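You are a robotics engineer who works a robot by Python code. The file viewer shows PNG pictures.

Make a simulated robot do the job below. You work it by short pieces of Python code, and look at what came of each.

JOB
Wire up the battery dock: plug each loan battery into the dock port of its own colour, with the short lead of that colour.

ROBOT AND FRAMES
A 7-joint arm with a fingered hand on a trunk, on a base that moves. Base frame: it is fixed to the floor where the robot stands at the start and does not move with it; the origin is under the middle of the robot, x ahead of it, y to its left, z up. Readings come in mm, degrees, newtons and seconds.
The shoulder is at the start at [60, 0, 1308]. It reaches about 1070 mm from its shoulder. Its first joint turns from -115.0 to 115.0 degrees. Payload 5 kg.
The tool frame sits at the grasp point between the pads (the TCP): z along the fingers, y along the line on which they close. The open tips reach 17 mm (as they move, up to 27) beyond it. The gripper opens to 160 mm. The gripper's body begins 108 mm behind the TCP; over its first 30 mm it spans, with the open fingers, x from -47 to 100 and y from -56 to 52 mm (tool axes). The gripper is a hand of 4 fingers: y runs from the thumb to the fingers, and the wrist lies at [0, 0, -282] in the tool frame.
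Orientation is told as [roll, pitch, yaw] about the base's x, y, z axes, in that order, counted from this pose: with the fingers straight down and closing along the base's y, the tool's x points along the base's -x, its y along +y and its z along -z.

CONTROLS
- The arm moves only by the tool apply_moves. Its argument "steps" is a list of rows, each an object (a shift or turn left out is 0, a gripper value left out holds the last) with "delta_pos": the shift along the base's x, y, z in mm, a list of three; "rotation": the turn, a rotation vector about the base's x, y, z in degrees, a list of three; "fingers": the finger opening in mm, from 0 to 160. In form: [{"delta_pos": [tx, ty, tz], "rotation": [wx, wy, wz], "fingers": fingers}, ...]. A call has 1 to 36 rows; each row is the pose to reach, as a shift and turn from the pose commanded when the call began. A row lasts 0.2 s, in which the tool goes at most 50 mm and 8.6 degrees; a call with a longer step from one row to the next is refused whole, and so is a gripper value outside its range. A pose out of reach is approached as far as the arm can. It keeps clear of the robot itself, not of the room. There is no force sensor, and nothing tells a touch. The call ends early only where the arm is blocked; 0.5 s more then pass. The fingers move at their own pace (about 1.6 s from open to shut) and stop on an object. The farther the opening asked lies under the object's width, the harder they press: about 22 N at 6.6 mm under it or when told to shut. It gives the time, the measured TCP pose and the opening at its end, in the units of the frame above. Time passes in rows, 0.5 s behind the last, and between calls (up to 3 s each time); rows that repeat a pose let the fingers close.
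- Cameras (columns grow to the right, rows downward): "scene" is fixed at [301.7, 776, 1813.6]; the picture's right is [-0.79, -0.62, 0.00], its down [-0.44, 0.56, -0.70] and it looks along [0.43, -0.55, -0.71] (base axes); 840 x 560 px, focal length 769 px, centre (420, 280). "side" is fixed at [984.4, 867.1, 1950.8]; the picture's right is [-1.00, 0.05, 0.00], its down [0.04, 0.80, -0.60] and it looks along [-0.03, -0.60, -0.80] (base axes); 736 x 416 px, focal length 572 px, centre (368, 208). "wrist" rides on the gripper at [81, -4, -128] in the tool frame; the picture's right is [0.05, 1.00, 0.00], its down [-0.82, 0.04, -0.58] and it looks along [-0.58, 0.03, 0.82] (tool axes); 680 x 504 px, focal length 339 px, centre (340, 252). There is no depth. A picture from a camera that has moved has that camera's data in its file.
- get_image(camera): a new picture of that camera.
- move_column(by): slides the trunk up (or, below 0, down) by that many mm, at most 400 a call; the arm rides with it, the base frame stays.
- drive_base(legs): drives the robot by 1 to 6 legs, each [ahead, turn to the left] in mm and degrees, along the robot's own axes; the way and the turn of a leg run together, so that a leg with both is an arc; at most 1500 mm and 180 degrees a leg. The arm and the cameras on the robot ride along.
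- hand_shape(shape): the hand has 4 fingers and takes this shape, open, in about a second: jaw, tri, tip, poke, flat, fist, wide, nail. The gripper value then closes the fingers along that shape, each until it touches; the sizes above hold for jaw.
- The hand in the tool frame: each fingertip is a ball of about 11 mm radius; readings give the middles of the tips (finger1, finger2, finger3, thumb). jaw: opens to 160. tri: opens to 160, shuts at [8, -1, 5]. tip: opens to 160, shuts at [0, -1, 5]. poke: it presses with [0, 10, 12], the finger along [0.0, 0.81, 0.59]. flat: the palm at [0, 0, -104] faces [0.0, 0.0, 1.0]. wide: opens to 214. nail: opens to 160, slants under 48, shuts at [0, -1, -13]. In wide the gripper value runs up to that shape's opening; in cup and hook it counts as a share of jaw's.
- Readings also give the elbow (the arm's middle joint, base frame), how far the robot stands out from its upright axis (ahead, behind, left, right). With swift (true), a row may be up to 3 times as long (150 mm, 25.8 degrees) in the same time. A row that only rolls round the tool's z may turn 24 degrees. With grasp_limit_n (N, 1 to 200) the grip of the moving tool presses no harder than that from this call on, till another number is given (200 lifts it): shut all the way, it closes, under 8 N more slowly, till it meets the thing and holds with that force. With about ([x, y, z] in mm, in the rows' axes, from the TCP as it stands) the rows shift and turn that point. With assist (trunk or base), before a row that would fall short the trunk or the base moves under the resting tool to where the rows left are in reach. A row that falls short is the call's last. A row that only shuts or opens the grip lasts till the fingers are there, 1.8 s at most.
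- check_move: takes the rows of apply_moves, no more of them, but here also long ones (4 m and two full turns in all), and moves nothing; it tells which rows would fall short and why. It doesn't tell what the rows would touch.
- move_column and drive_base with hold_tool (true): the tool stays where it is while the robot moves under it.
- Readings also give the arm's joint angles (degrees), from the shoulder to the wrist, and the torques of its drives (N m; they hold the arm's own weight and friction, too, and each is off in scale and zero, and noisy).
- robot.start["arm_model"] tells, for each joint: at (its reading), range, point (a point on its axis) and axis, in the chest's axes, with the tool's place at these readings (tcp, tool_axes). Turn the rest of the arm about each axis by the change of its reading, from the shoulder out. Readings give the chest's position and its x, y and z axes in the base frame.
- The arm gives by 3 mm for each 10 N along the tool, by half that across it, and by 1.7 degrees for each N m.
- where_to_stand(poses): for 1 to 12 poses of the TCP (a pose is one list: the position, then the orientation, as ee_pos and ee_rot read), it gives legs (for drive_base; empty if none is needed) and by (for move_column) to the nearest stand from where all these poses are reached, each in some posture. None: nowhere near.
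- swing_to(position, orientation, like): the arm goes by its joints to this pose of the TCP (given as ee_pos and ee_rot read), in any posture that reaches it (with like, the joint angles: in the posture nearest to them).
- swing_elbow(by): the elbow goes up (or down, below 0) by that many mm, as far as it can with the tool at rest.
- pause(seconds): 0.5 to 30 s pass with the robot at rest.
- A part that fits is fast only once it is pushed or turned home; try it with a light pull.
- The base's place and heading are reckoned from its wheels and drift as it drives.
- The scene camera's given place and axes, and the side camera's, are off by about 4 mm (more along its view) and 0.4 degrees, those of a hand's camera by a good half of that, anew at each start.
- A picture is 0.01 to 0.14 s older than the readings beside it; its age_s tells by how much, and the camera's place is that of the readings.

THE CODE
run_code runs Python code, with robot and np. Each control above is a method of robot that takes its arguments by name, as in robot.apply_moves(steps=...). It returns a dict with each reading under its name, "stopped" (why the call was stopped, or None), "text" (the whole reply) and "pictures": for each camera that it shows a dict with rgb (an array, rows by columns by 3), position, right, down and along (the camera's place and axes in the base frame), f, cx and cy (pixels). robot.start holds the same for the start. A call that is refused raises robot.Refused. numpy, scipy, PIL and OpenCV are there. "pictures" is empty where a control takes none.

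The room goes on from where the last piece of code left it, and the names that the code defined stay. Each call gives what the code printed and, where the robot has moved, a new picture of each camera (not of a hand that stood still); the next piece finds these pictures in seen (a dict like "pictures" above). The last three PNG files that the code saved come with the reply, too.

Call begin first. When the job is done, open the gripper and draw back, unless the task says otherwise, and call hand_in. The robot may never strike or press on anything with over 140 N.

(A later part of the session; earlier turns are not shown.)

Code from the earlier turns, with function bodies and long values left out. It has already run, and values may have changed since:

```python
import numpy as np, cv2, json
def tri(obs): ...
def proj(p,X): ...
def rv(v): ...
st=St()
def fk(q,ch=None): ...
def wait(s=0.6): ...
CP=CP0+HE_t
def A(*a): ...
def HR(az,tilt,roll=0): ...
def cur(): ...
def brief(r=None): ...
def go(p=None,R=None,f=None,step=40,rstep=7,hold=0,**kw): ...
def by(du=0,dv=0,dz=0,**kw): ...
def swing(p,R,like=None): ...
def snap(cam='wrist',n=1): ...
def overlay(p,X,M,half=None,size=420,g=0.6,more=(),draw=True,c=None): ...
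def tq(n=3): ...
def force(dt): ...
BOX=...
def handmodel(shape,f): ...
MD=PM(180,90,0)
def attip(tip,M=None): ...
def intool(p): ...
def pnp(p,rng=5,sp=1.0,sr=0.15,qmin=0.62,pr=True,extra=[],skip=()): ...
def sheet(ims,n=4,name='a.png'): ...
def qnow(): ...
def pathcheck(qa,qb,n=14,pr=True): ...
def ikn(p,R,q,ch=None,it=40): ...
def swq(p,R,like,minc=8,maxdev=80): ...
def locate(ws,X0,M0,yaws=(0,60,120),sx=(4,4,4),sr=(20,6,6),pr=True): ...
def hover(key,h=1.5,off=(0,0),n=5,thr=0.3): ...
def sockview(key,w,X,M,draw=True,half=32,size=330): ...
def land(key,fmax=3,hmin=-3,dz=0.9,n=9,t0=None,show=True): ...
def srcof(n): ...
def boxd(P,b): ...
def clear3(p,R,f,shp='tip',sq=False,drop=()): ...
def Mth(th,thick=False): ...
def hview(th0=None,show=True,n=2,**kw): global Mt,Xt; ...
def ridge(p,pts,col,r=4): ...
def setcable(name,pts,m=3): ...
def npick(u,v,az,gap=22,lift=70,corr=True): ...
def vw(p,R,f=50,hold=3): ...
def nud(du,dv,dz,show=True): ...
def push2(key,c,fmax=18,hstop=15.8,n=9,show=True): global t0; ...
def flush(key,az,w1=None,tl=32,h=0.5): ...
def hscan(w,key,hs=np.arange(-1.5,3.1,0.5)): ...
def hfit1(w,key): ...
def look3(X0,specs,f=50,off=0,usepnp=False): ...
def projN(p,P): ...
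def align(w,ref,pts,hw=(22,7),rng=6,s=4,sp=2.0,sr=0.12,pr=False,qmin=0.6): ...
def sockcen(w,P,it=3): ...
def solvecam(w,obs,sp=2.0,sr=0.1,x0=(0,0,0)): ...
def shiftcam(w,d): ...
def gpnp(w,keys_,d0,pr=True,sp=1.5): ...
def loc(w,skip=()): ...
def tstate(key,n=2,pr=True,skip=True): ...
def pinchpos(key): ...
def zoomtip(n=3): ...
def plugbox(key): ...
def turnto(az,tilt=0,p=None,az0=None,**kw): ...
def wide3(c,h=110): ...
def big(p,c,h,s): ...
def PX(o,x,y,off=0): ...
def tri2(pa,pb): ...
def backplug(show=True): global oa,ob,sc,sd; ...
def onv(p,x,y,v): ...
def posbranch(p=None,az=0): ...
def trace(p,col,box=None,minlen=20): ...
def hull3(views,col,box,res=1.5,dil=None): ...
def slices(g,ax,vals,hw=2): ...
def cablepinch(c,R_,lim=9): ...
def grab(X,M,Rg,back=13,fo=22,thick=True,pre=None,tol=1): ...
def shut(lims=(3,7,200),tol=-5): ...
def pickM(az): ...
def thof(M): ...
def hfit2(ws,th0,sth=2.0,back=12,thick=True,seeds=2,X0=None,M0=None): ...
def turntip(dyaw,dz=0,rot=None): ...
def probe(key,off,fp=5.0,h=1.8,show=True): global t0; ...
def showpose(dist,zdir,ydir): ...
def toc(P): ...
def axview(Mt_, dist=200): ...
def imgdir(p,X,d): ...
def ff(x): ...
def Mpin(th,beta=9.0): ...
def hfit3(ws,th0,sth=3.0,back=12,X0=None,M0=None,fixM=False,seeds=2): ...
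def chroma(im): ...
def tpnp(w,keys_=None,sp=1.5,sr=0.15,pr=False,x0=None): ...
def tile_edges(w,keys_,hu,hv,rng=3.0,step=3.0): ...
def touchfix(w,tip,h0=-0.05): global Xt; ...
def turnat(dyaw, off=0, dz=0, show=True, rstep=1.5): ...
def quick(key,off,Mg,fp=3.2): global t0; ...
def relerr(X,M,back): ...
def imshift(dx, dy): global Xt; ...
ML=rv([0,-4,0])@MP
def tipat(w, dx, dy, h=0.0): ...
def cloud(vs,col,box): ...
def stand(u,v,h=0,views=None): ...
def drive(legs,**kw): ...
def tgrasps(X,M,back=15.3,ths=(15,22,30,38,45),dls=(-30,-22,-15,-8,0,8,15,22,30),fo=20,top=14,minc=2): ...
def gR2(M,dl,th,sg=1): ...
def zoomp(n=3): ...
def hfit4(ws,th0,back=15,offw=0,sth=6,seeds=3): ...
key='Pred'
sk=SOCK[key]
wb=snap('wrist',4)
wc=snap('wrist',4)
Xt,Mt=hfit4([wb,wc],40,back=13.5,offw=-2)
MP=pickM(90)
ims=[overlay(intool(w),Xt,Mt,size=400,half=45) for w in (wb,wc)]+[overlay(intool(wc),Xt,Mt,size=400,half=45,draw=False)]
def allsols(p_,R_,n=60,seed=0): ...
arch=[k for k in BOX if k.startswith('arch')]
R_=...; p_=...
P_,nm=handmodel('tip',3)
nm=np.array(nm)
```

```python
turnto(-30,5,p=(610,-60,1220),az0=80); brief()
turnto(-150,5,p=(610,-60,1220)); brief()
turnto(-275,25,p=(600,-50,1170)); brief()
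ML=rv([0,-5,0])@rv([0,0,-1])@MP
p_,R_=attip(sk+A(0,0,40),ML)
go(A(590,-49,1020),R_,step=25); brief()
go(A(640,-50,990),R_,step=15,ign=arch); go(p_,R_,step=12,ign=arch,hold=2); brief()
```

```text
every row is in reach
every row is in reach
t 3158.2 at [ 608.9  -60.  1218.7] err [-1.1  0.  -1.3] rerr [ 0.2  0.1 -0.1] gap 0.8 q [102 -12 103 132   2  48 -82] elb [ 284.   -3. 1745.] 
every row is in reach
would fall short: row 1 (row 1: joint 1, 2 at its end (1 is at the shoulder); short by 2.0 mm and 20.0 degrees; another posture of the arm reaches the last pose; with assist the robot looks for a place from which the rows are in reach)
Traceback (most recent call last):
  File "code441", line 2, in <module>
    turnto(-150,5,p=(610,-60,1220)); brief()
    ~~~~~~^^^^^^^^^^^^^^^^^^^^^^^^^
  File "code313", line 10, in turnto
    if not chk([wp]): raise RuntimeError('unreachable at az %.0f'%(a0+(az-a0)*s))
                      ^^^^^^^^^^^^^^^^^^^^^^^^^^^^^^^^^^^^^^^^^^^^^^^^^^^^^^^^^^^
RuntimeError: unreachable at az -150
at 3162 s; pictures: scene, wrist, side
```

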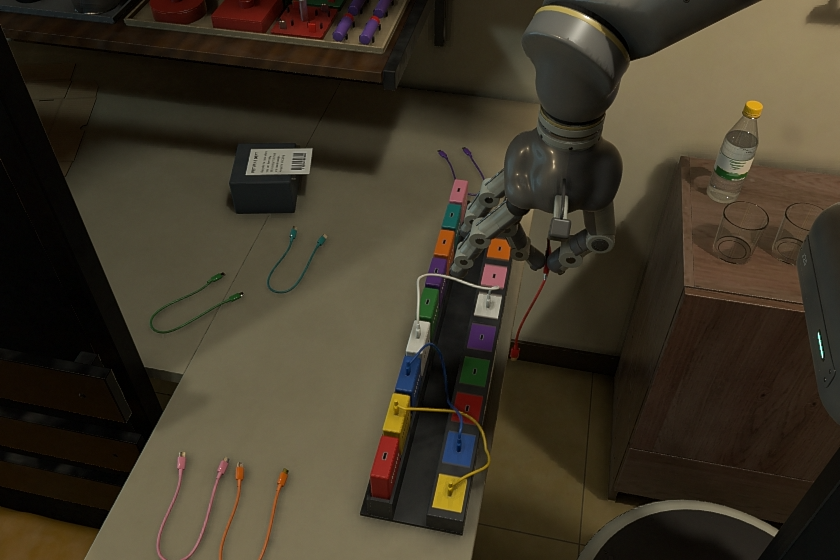

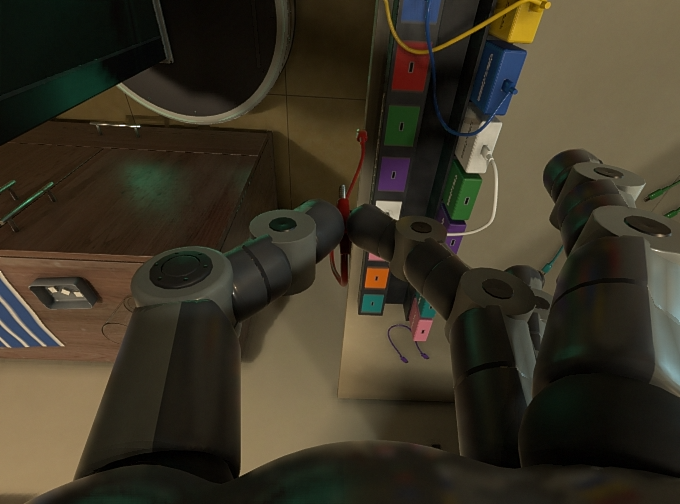

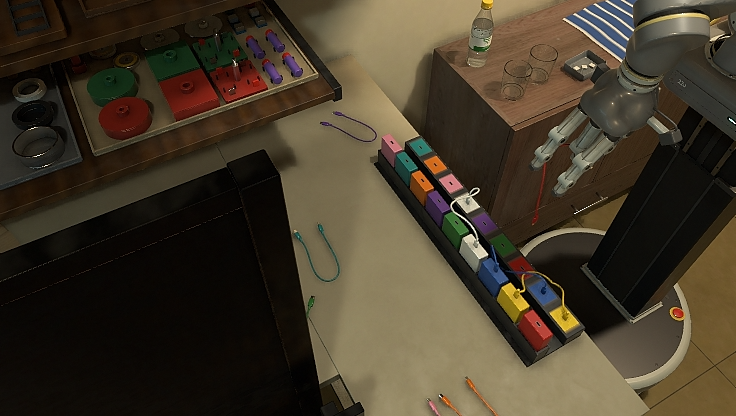

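```python
brief(); p0,Rr=cur()
swq(A(615,-60,1215),HR(-90,5),[0,12,0,130,0,45,0],maxdev=120)
turnto(-180,8,p=(615,-60,1200)); brief()
turnto(-275,28,p=(600,-50,1150)); brief()
```

```text
t 3161.6 at [ 610.1  -60.5 1218.8] err [ 0.1 -0.5 -1.2] rerr [ 0.2 -0.  -0.1] gap 0.7 q [106 -18 106 129   3  55 -26] elb [ 299.   35. 1732.] 
path: hand (181.9, 'f3snail', 'archW2', np.float64(1.0)) arm (449.4, 18, 'archW2') dev 69
Traceback (most recent call last):
  File "code442", line 2, in <module>
    swq(A(615,-60,1215),HR(-90,5),[0,12,0,130,0,45,0],maxdev=120)
    ~~~^^^^^^^^^^^^^^^^^^^^^^^^^^^^^^^^^^^^^^^^^^^^^^^^^^^^^^^^^^
  File "code109", line 25, in swq
    swing(p,R,like=[float(x) for x in q]); brief()
    ~~~~~^^^^^^^^^^^^^^^^^^^^^^^^^^^^^^^^
Refused: it found no way there; nothing moved
at 3162 s; pictures: scene, wrist, side
```

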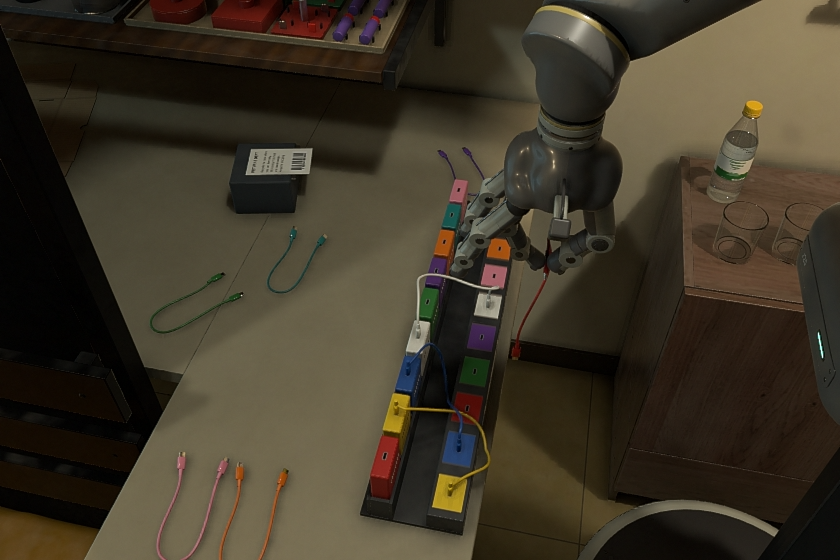

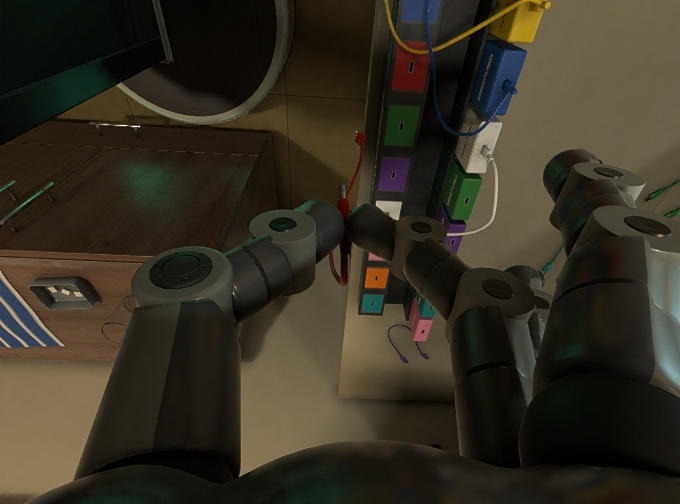

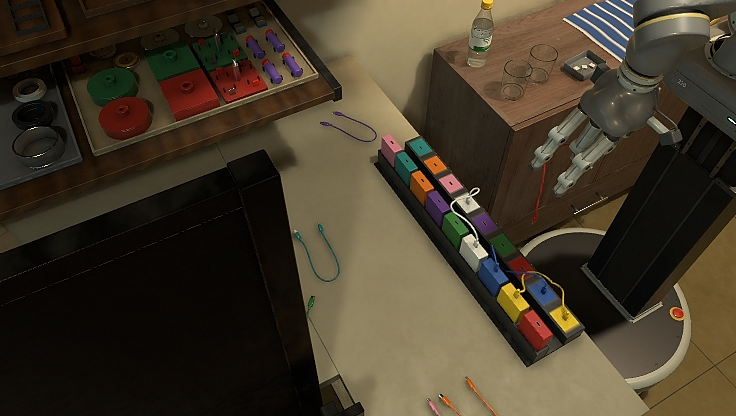

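```python
def unwind(qt,n=4,maxdev=90):
    q0_=np.array(qnow(),float); qt=np.array(qt,float)
    for i in range(1,n+1):
        q=q0_+(qt-q0_)*i/n; p_,R_=fk(q)[:2]; print(np.round(q),np.round(p_))
        h,a,d=pathcheck(qnow(),q,pr=False)
        if h<15 or a<15: raise RuntimeError('path')
        swing(p_,R_,like=[float(x) for x in q])
    brief()
qt,e=ikn(A(615,-60,1215),HR(-90,5),[0,12,0,130,0,45,0]); print(np.round(qt),e)
for s_ in (0.25,0.5,0.75): print(np.round(fk(np.array(qnow())*(1-s_)+qt*s_)[0]))
qm,e=ikn(A(615,-60,1225),HR(-90,5),[95,5,95,130,0,45,0]); print(np.round(qm),e)
unwind(qt)
```

```text
[ -6.   7.   0. 128. -21.  52.  -2.] 1.6276578848610935e-05
[ 624.  -52. 1273.]
[ 627.  -48. 1285.]
[ 624.  -49. 1258.]
[ 55.  15.  67. 128. -40.  58.  12.] 4.236293564747716e-06
[ 78. -12.  79. 129.  -3.  55. -20.] [ 624.  -52. 1273.]
[ 50.  -5.  53. 129.  -9.  54. -14.] [ 628.  -48. 1285.]
[ 22.   1.  27. 129. -15.  53.  -8.] [ 624.  -49. 1258.]
[ -6.   7.   0. 128. -21.  52.  -2.] [ 615.  -60. 1214.]
t 3172.1 at [ 614.2  -60.7 1214.5] err [-0.4 -0.2 -0. ] rerr [-0.1 -0.2  0.2] gap 0.7 q [ -2   7   5 129 -22  52  -1] elb [ 313.  -74. 1749.]
at 3172 s; pictures: scene, wrist, side
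```

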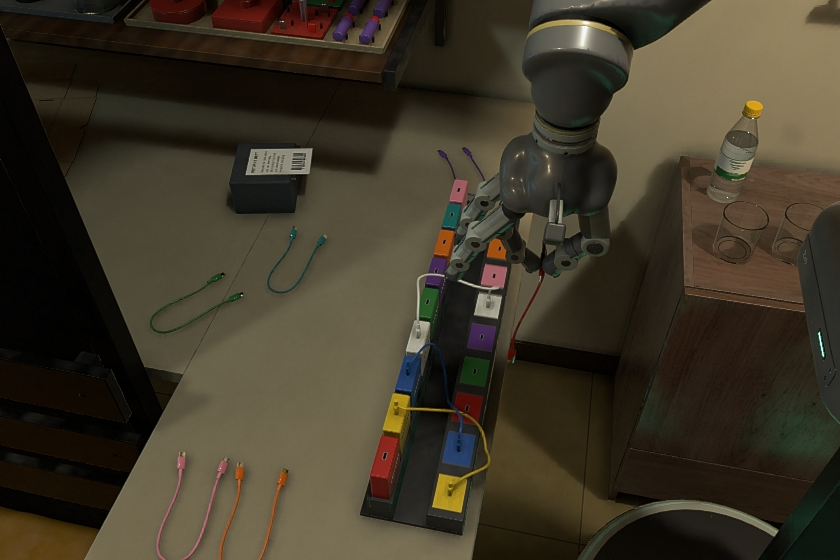

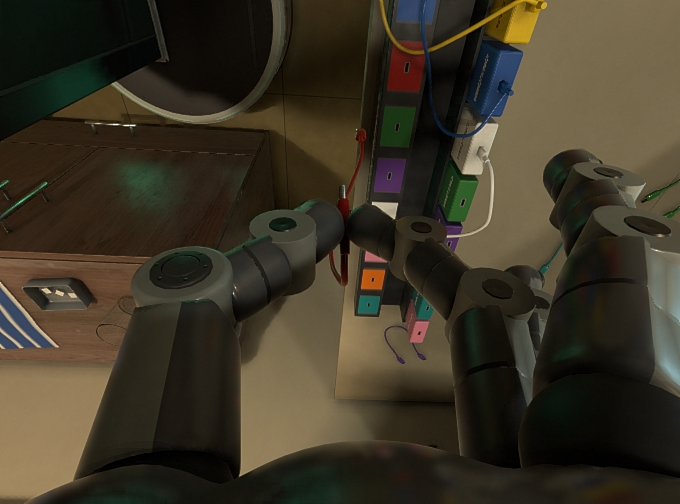

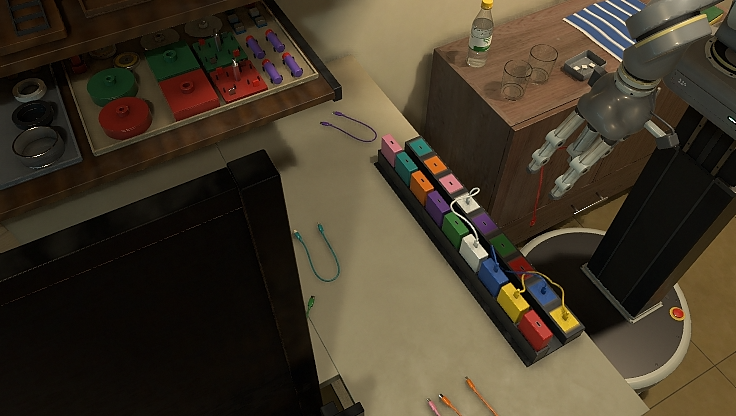

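```python
turnto(-180,15,p=(600,-70,1170)); brief()
turnto(-270,35,p=(590,-60,1120)); brief()
ML=rv([0,-5,0])@rv([0,0,-1])@MP
p_,R_=attip(sk+A(0,0,40),ML)
go(A(590,-49,1020),R_,step=25); brief()
go(A(640,-50,990),R_,step=15,ign=arch); go(p_,R_,step=12,ign=arch,hold=2); brief()
```

```text
every row is in reach
t 3176.0 at [ 601.1  -69.6 1168.6] err [ 1.1  0.4 -1.4] rerr [-0.1 -0.1 -0.2] gap 0.5 q [-12  20 -12 121 -12  64  70] elb [ 393.  -54. 1719.] 
every row is in reach
t 3179.7 at [ 591.3  -61.4 1120.5] err [ 1.3 -1.4  0.5] rerr [-0.  -0.2 -0.3] gap 0.6 q [  3  28 -20 132  38  62  95] elb [ 438. -106. 1696.] 
t 3181.4 at [ 589.1  -49.5 1020.3] err [-0.9 -0.5  0.3] rerr [ 0.1  0.1 -0. ] gap 0.5 q [ 13  48 -11 123  43  65  77] elb [ 529. -161. 1598.] 
t 3184.2 at [683.6 -56.7 982.3] err [-1.8 -1.4  0.5] rerr [-0.1  0.  -0.3] gap 0.5 q [ 11  58 -10 105  41  70  85] elb [ 566. -152. 1542.]
at 3184 s; pictures: scene, wrist, side
```

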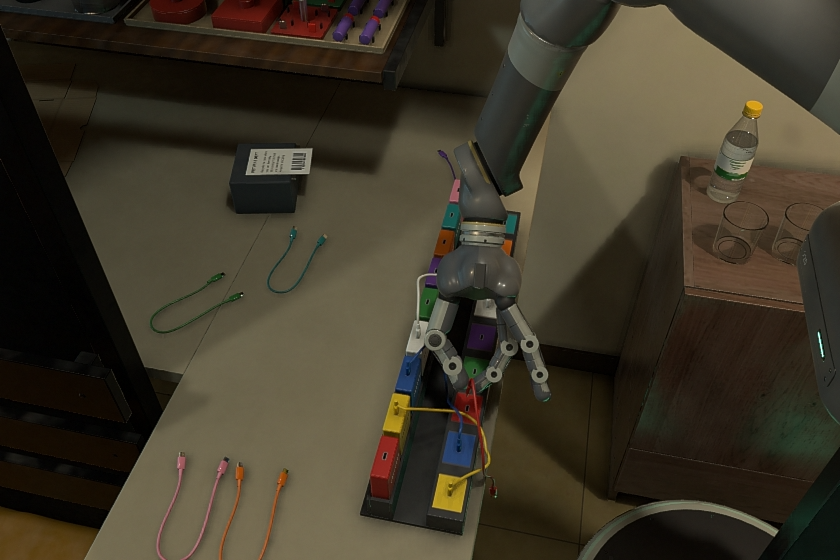

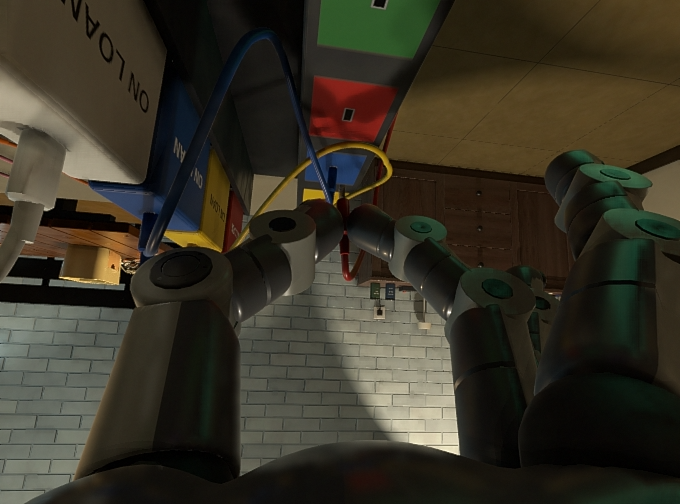

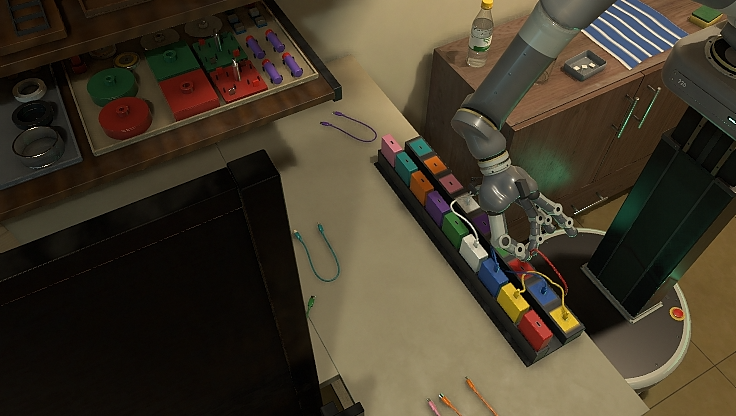

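```python
w=snap('wrist',5); print(w['tips'])
ims=[overlay(intool(w),Xt,Mt,size=400,half=45),overlay(intool(w),Xt,Mt,size=400,half=45,draw=False),overlay(intool(wc),Xt,Mt,size=400,half=45,draw=False)]
X2,M2=hfit4([w],42,back=14,offw=-3)
w1=tpnp(w,pr=True,sp=3)
sheet(ims,3)
```

```text
[[ 30.2  93.2   3.9]
 [ -0.1  10.4   6.3]
 [-30.6  95.1   4.7]
 [  1.  -12.4   3.6]]
  0.465 th 44.3 side -8.8 roll -6.9 pinch in plug [-14.2  -4.   -0.8] tip [12.3 -4.6 22.7]
  0.465 th 40.5 side -8.9 roll -6.7 pinch in plug [-14.4  -3.6  -0.9] tip [11.6 -4.7 23.3]
  0.464 th 43.7 side -8.7 roll -7.7 pinch in plug [-14.2  -3.9  -0.8] tip [12.3 -4.6 22.7]
tpnp [ 2.54 -0.85 -0.36 -0.05 -0.02 -0.1 ] 120 rms 0.1
at 3185 s; pictures: a.png
```

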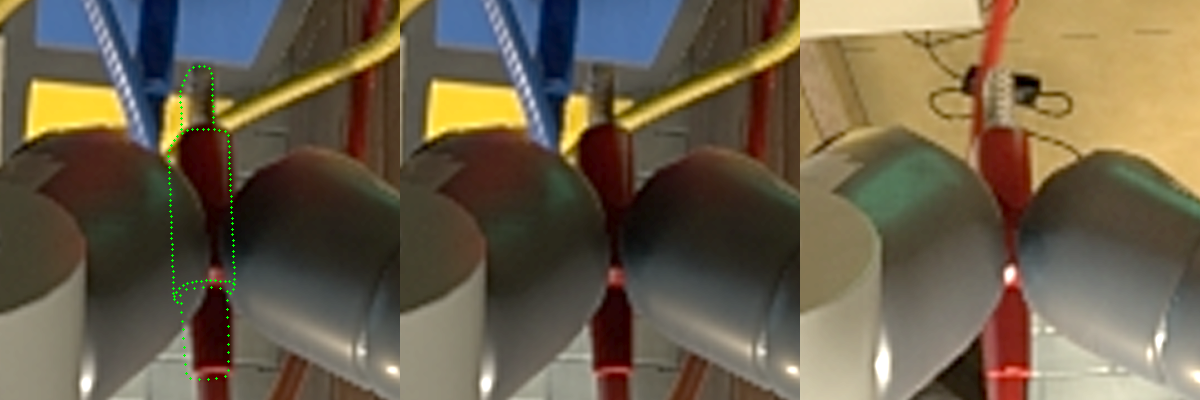

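```python
qi=intool(w); imshift(0.4,-0.4)
d0=w1['dx'][:3]
def LOC(w,skip): return tpnp(w,x0=d0,sp=3)
p_,R_=attip(sk+A(0,0,12)-d0,ML); t00=tq(3)
go(p_,R_,step=8,hold=2,tol=-10); 
w,X,M,tip=tstate(key); print(w['dx'])
ims=[sockview(key,w,X,M,True,size=400)]
w,X,M,tip=hover(key,h=3.5,n=5,thr=0.4); print(force(tq(3)-t00))
ims+=[sockview(key,w,X,M,True,size=400),sockview(key,w,X,M,False,size=400)]
sheet(ims,3)
```

```text
tip [ 0.16  0.03 11.51]  lean [-5.   0.1] yaw -1.4 pinch h 32.3 n 103
[ 2.65 -0.62 -0.94 -0.03  0.06 -0.12]
  tip [ 0.17 -0.02 11.53]  lean [-5.1  0.1] yaw -1.4 pinch h 32.3 n 102
  tip [0.04 0.34 2.8 ]  lean [-5.   0.2] yaw -1.3 pinch h 23.6 n 96
[ 0.66  0.17 -1.11]
at 3190 s; pictures: scene, wrist, side, a.png
```

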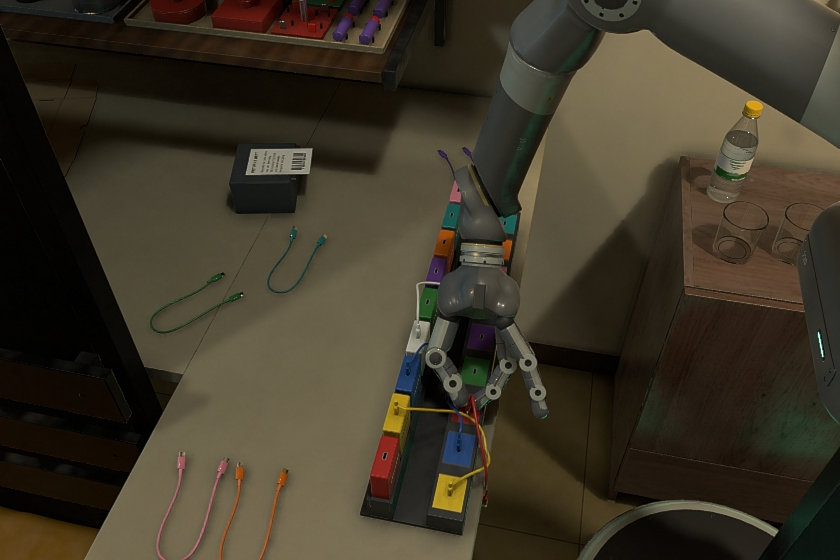

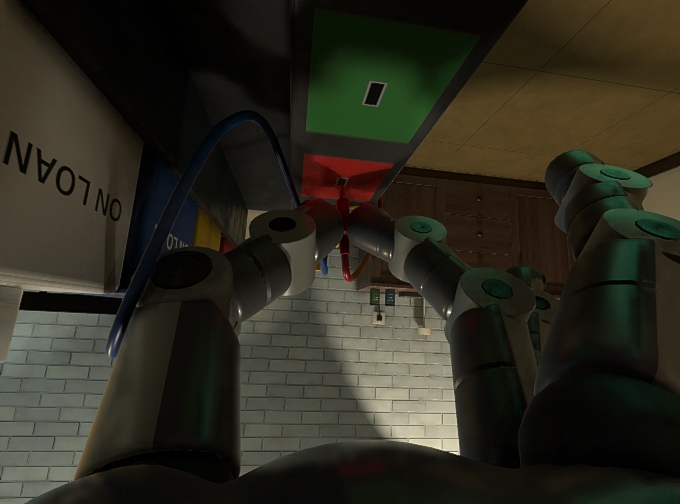

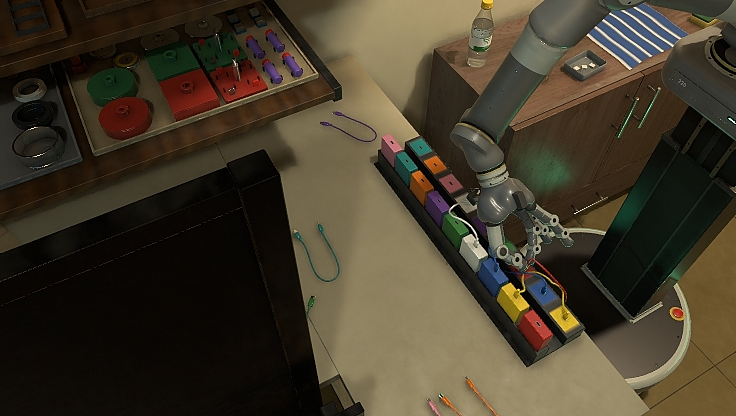

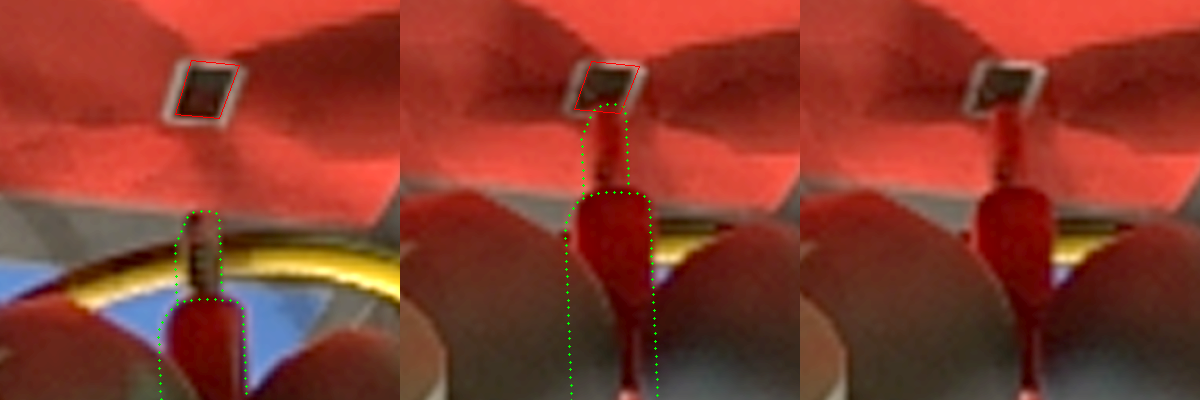

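```python
ims=[]
w,X,M,tip,F,t0=land(key,fmax=3,hmin=-2.5,dz=0.8,n=9)
ims.append(sockview(key,w,X,M,True))
sheet(ims,4)
```

```text
F [-0.1  0.1 -0.1]  tip [0.17 0.26 3.04]  lean [-5.   0.2] yaw -1.3 pinch h 23.8 n 96
F [-0.2  0.  -0. ]  tip [0.18 0.27 3.04]  lean [-5.1  0.2] yaw -1.4 pinch h 23.8 n 97
F [-0.1  0.1  0. ]  tip [0.25 0.28 1.97]  lean [-5.   0.2] yaw -1.4 pinch h 22.7 n 92
F [0.3 0.3 2.9]  tip [-0.21 -0.13  1.17]  lean [-5.1  0.1] yaw -1.4 pinch h 21.9 n 88
F [0.3 0.4 2.4]  tip [-0.21 -0.08  1.15]  lean [-5.1  0.1] yaw -1.4 pinch h 21.9 n 95
F [1.1 0.1 5.6]  tip [-0.48 -0.29  0.81]  lean [-5.2  0.1] yaw -1.4 pinch h 21.6 n 95
at 3200 s; pictures: scene, wrist, side, a.png
```

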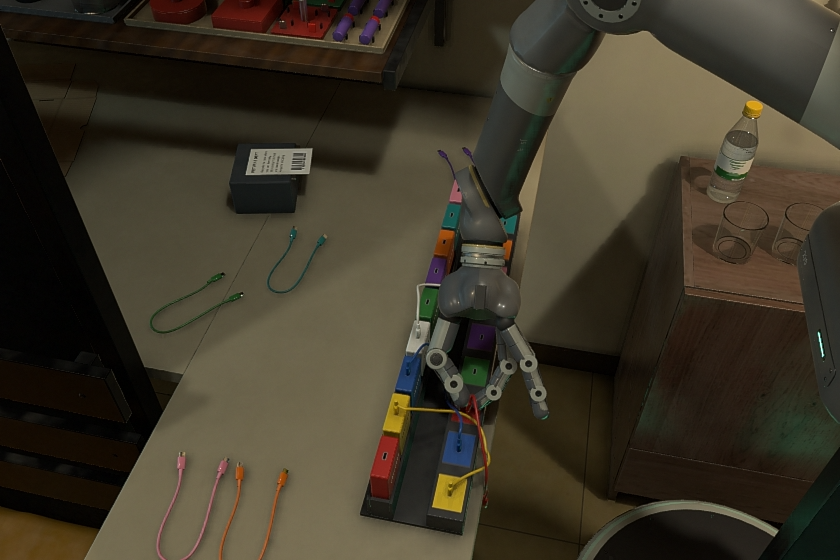

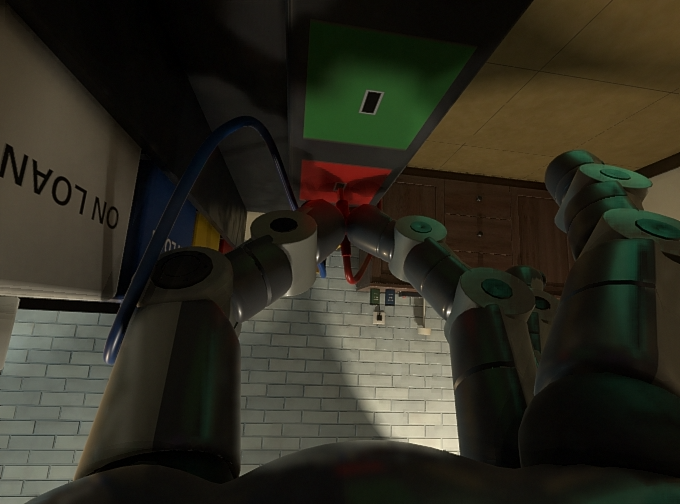

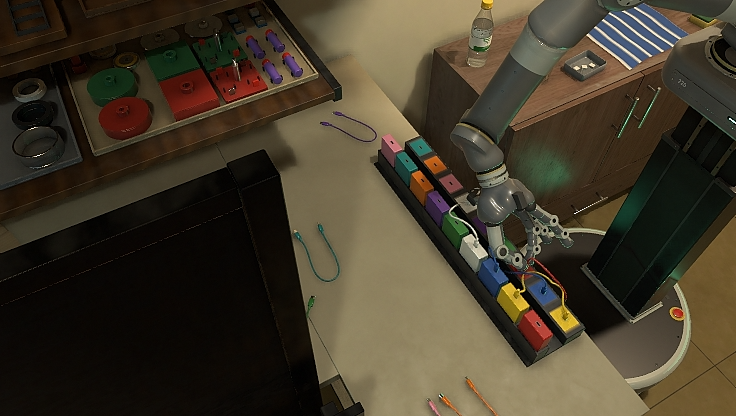

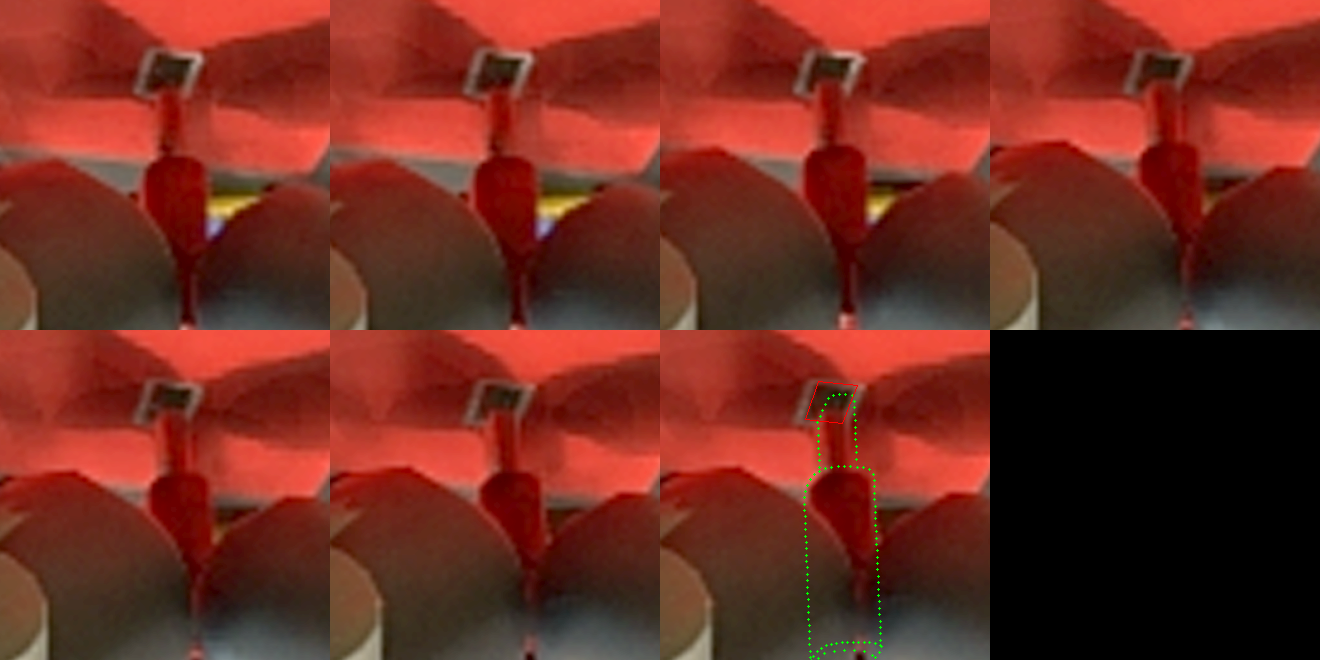

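```python
ims=[]; zoomp(); print(st.r['finger_gap'])
by(0,0,8,tol=-10,hold=2); w=zoomp(5); print(st.r['finger_gap'])
sheet(ims,2)
```

```text
1.0
0.1
at 3201 s; pictures: scene, wrist, side, a.png
```

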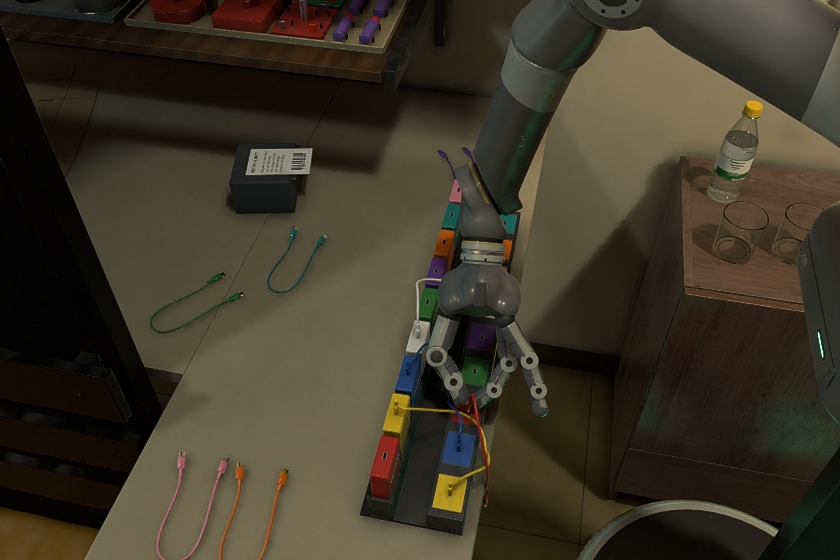

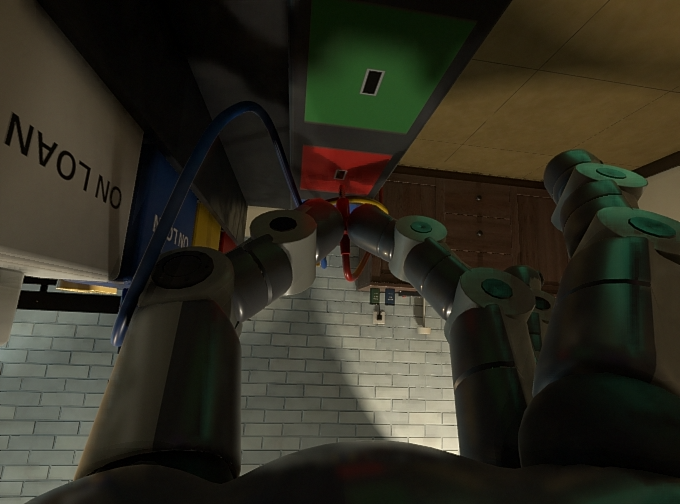

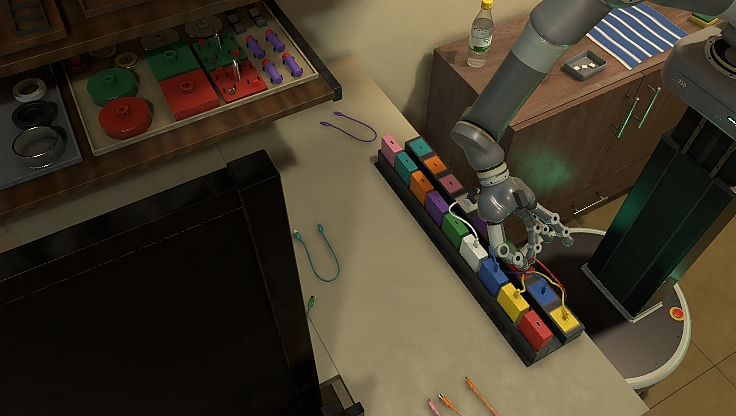

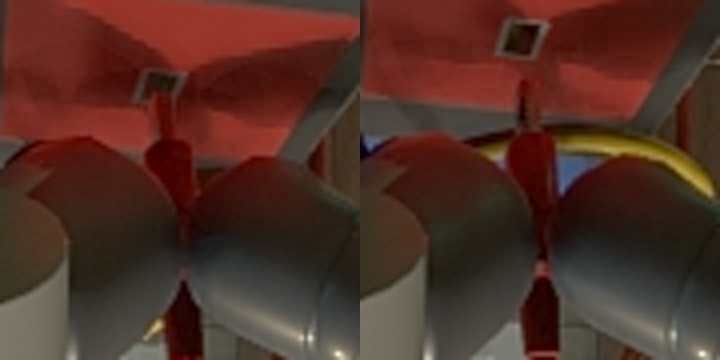

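```python
p0,Rr=cur()
go(p0+A(-8,0,45),Rr,step=20,tol=-10); go(A(620,-60,1060),Rr,step=30,ign=arch); go(A(585,-200,1110),HR(-250,25),step=35); 
go(A(600,-385,1090),HR(-185,10),step=35); brief()
go(A(680,-388,1050),HR(-180,5),step=20); go(A(770,-388,1030),HR(-180,0),step=20); go(A(840,-388,1000),HR(-180,-3),step=15,hold=1); brief()
ims=[]; zoomp()
sheet(ims,1)
```

```text
t 3207.8 at [ 599.9 -386.1 1091.3] err [-0.1 -1.1  1.3] rerr [0.1 0.1 0.1] gap 0.1 q [ 21  37 -18 108  -6  53  38] elb [ 467. -189. 1654.] 
t 3213.5 at [ 841.1 -389.5  999.5] err [ 1.1 -1.5 -0.5] rerr [ 0.2 -0.3  0.2] gap 0.1 q [ 21  62 -11  72   2  53  39] elb [ 560. -216. 1520.]
at 3213 s; pictures: scene, wrist, side, a.png
```

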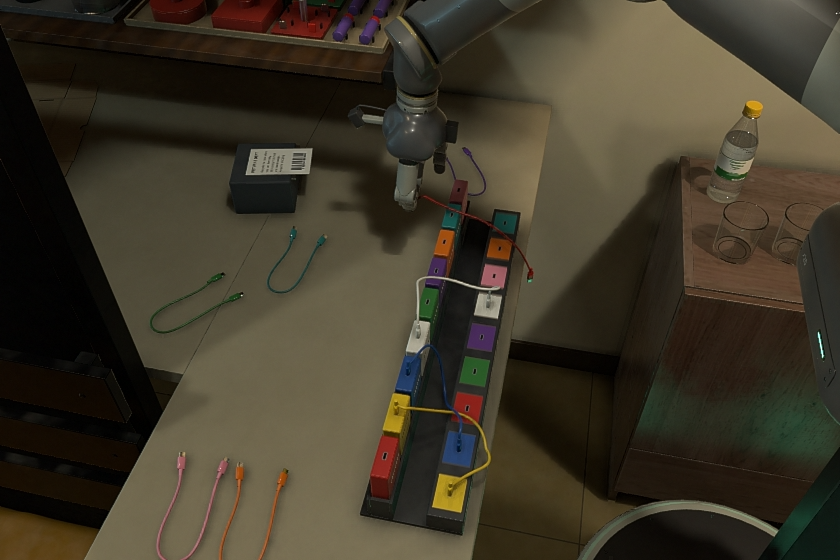

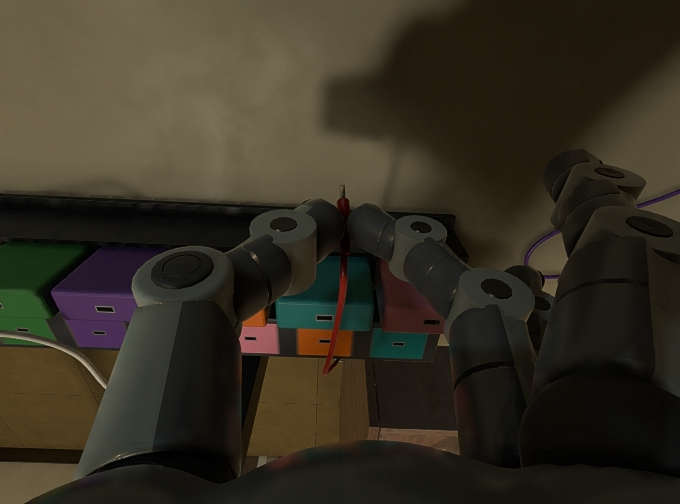

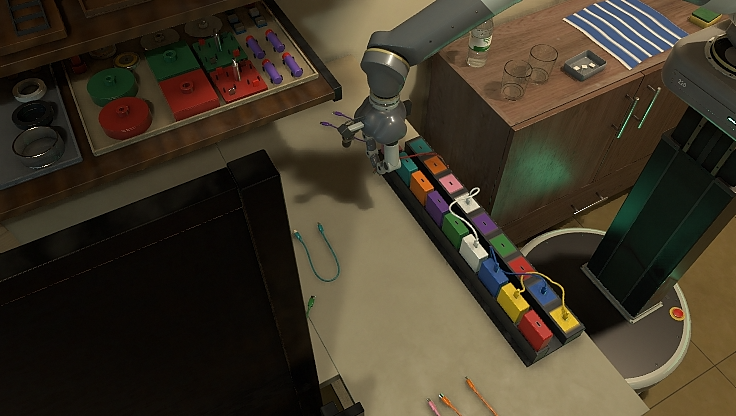

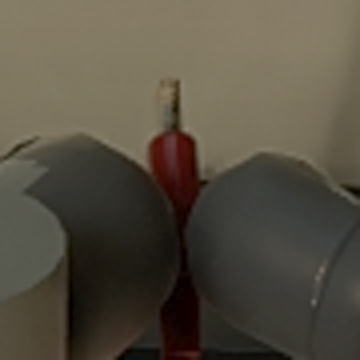

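```python
go(A(848,-388,975),HR(-180,3),step=10); go(A(842,-388,944),HR(-180,9),step=8,hold=2)
ims=[]
go(f=20,hold=6); zoomp(); go(f=50,hold=2); w=snap('wrist',2)
C=A(838,-388,928)
ws=look3(C,[(-178,5,225),(-135,10,225),(-95,12,235)],f=50,usepnp=True)
ims+=[big(w_,C,30,6)[0] for w_ in ws]
sheet(ims,4)
```

```text
at 3226 s; pictures: scene, wrist, side, a.png
```

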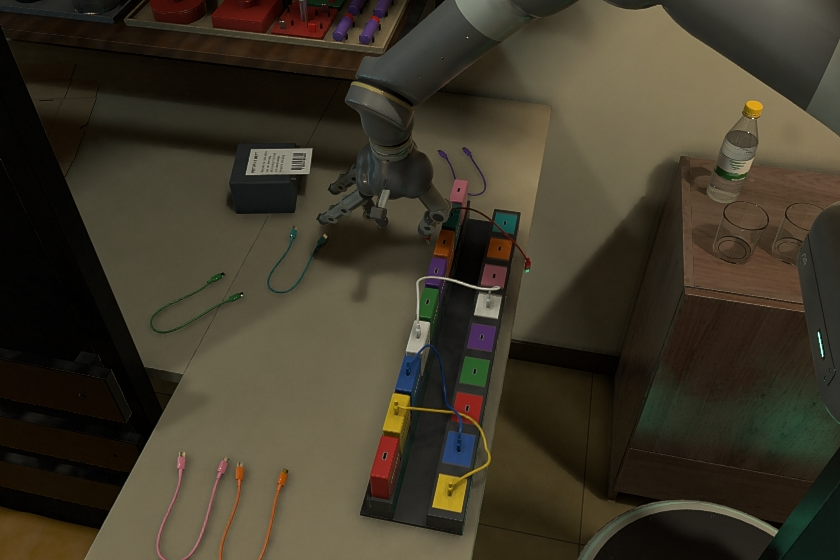

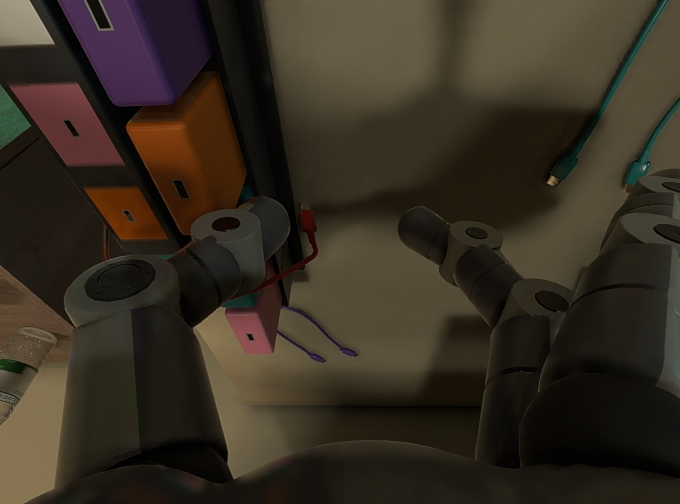

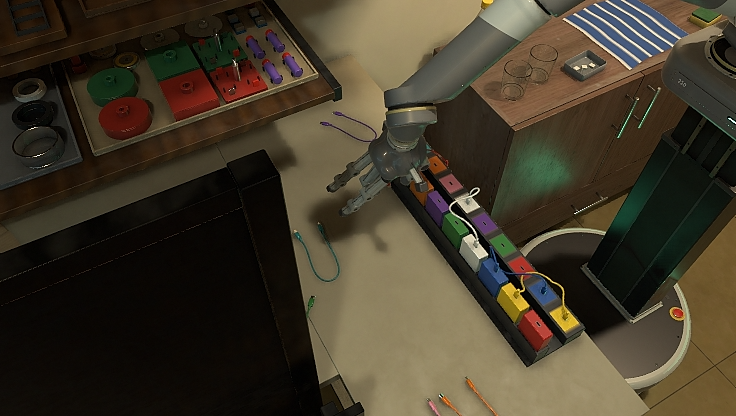

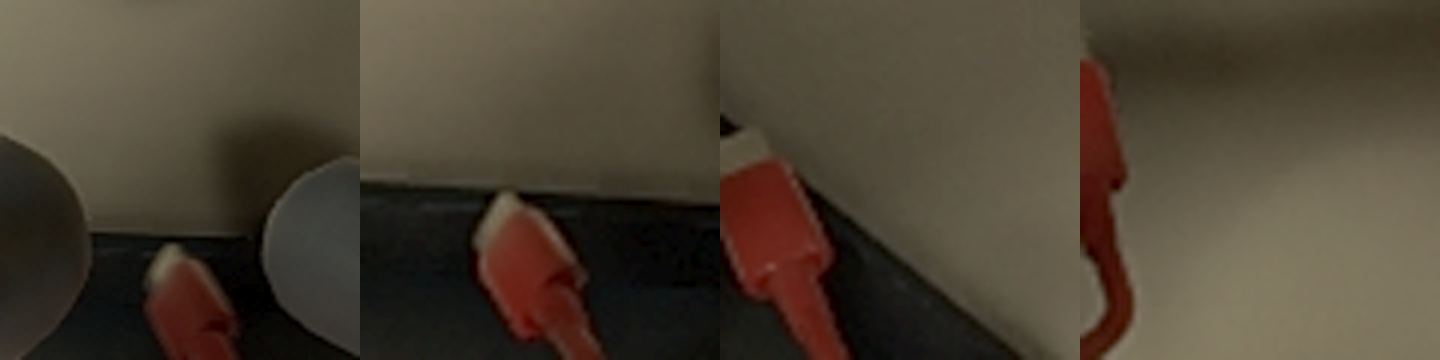

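```python
wait(4); w3=pnp(snap('wrist',2),pr=False)
uv=np.array(proj(ws[0],C)).ravel()[:2]+A(530-540,275-180)/6
C,rs=tri([(ws[0],uv[0],uv[1]),(w3,308,221)]); print(C,rs)
ws=look3(C,[(-100,14,240),(-140,15,225),(-180,15,215)],f=50,usepnp=True)
ims=[big(w_,C,30,6)[0] for w_ in ws]
sheet(ims,4)
```

```text
[ 815.63 -388.65  917.26] [0.16, 0.16]
skip -100 14 (-9.1, 'th', 'bats')
at 3235 s; pictures: scene, wrist, side, a.png
```

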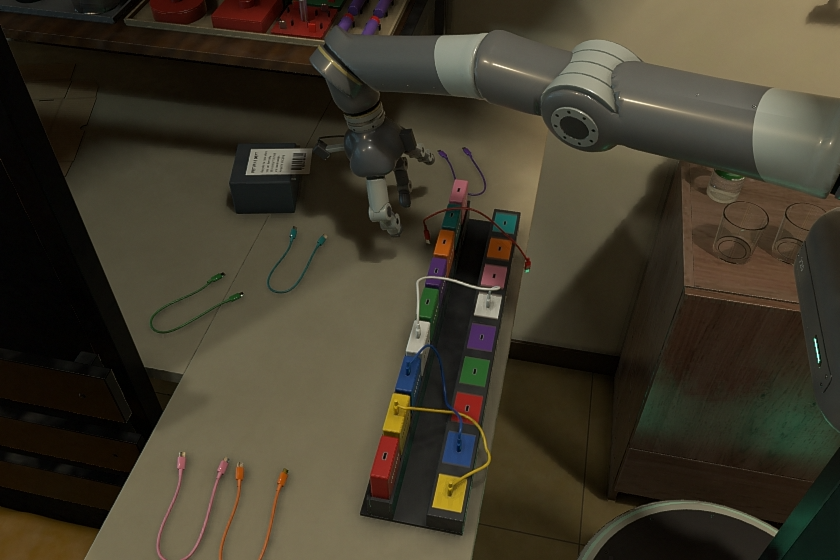

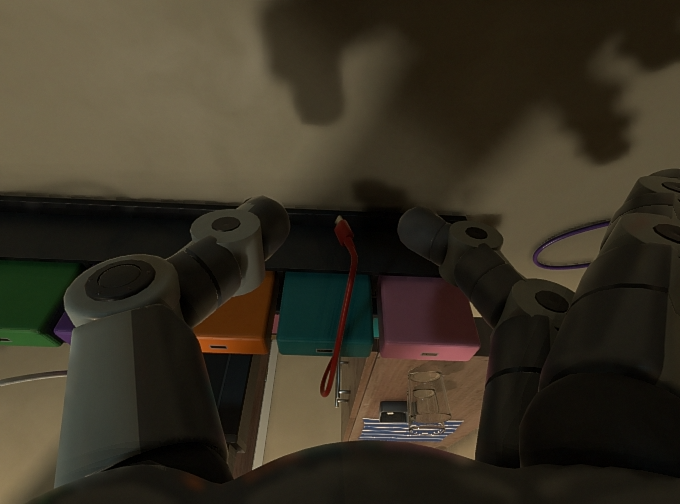

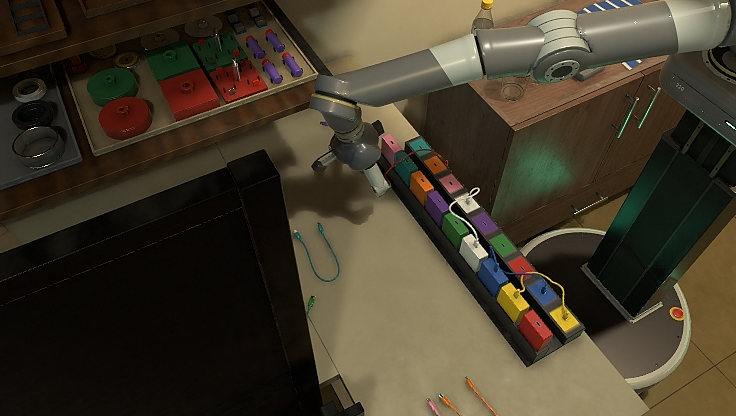

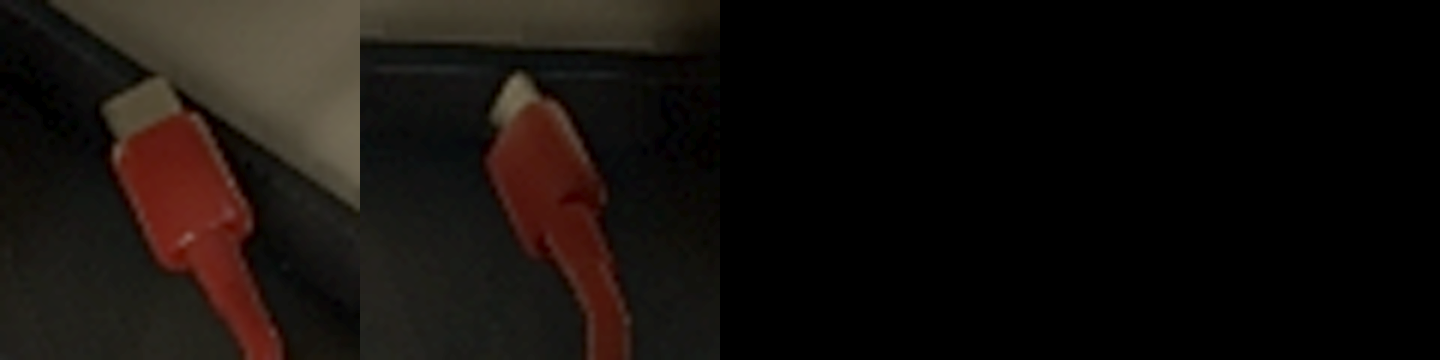

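```python
ws=[w3]+ws
for w_ in ws: w_['mask']=None
M0=rv([20,15,0])@MD; print(np.round(M0[:,0],2))
X,M,w2=locate(ws,C+M0[:,0]*8,M0,yaws=(0,45,90,135),sr=(20,12,12))
print(np.round(M,2))
ims=[overlay(w_,X,M,size=330,half=28) for w_ in w2]
sheet(ims,3)
gs=tgrasps(X,M,ths=(10,20,30,38,45),dls=(-30,-20,-10,0,10,20,30),top=16,minc=-5)
```

```text
[-0.25  0.34 -0.91]
locate s 0.63 X [ 814.1 -386.9  910.4] lean [ 11.7 -16.7] yaw 54.4 ray res [0.39, 0.67, 0.32] alt yaw [' 54.4', ' 54.4']
[[-0.2   0.77 -0.61]
 [ 0.29 -0.55 -0.79]
 [-0.94 -0.33 -0.11]]
0 (-1, -20, 10, (-3.9, 'wrist', 'shelf')) z [-0.04  0.24 -0.97] y [0.31 0.93 0.22] [  44.   77.   26.   55.  -38.   72. -117.] 0.0
1 (-1, -30, 20, (-0.7, 'f1s', 'bats')) z [ 0.14  0.24 -0.96] y [0.14 0.95 0.26] [  55.   75.   37.   69.  -42.   55. -118.] 0.0
2 (-1, -30, 10, (-2.0, 'wrist', 'shelf')) z [-0.03  0.27 -0.96] y [0.14 0.95 0.26] [  46.   79.   29.   54.  -40.   73. -128.] 0.0
at 3235 s; pictures: a.png
```

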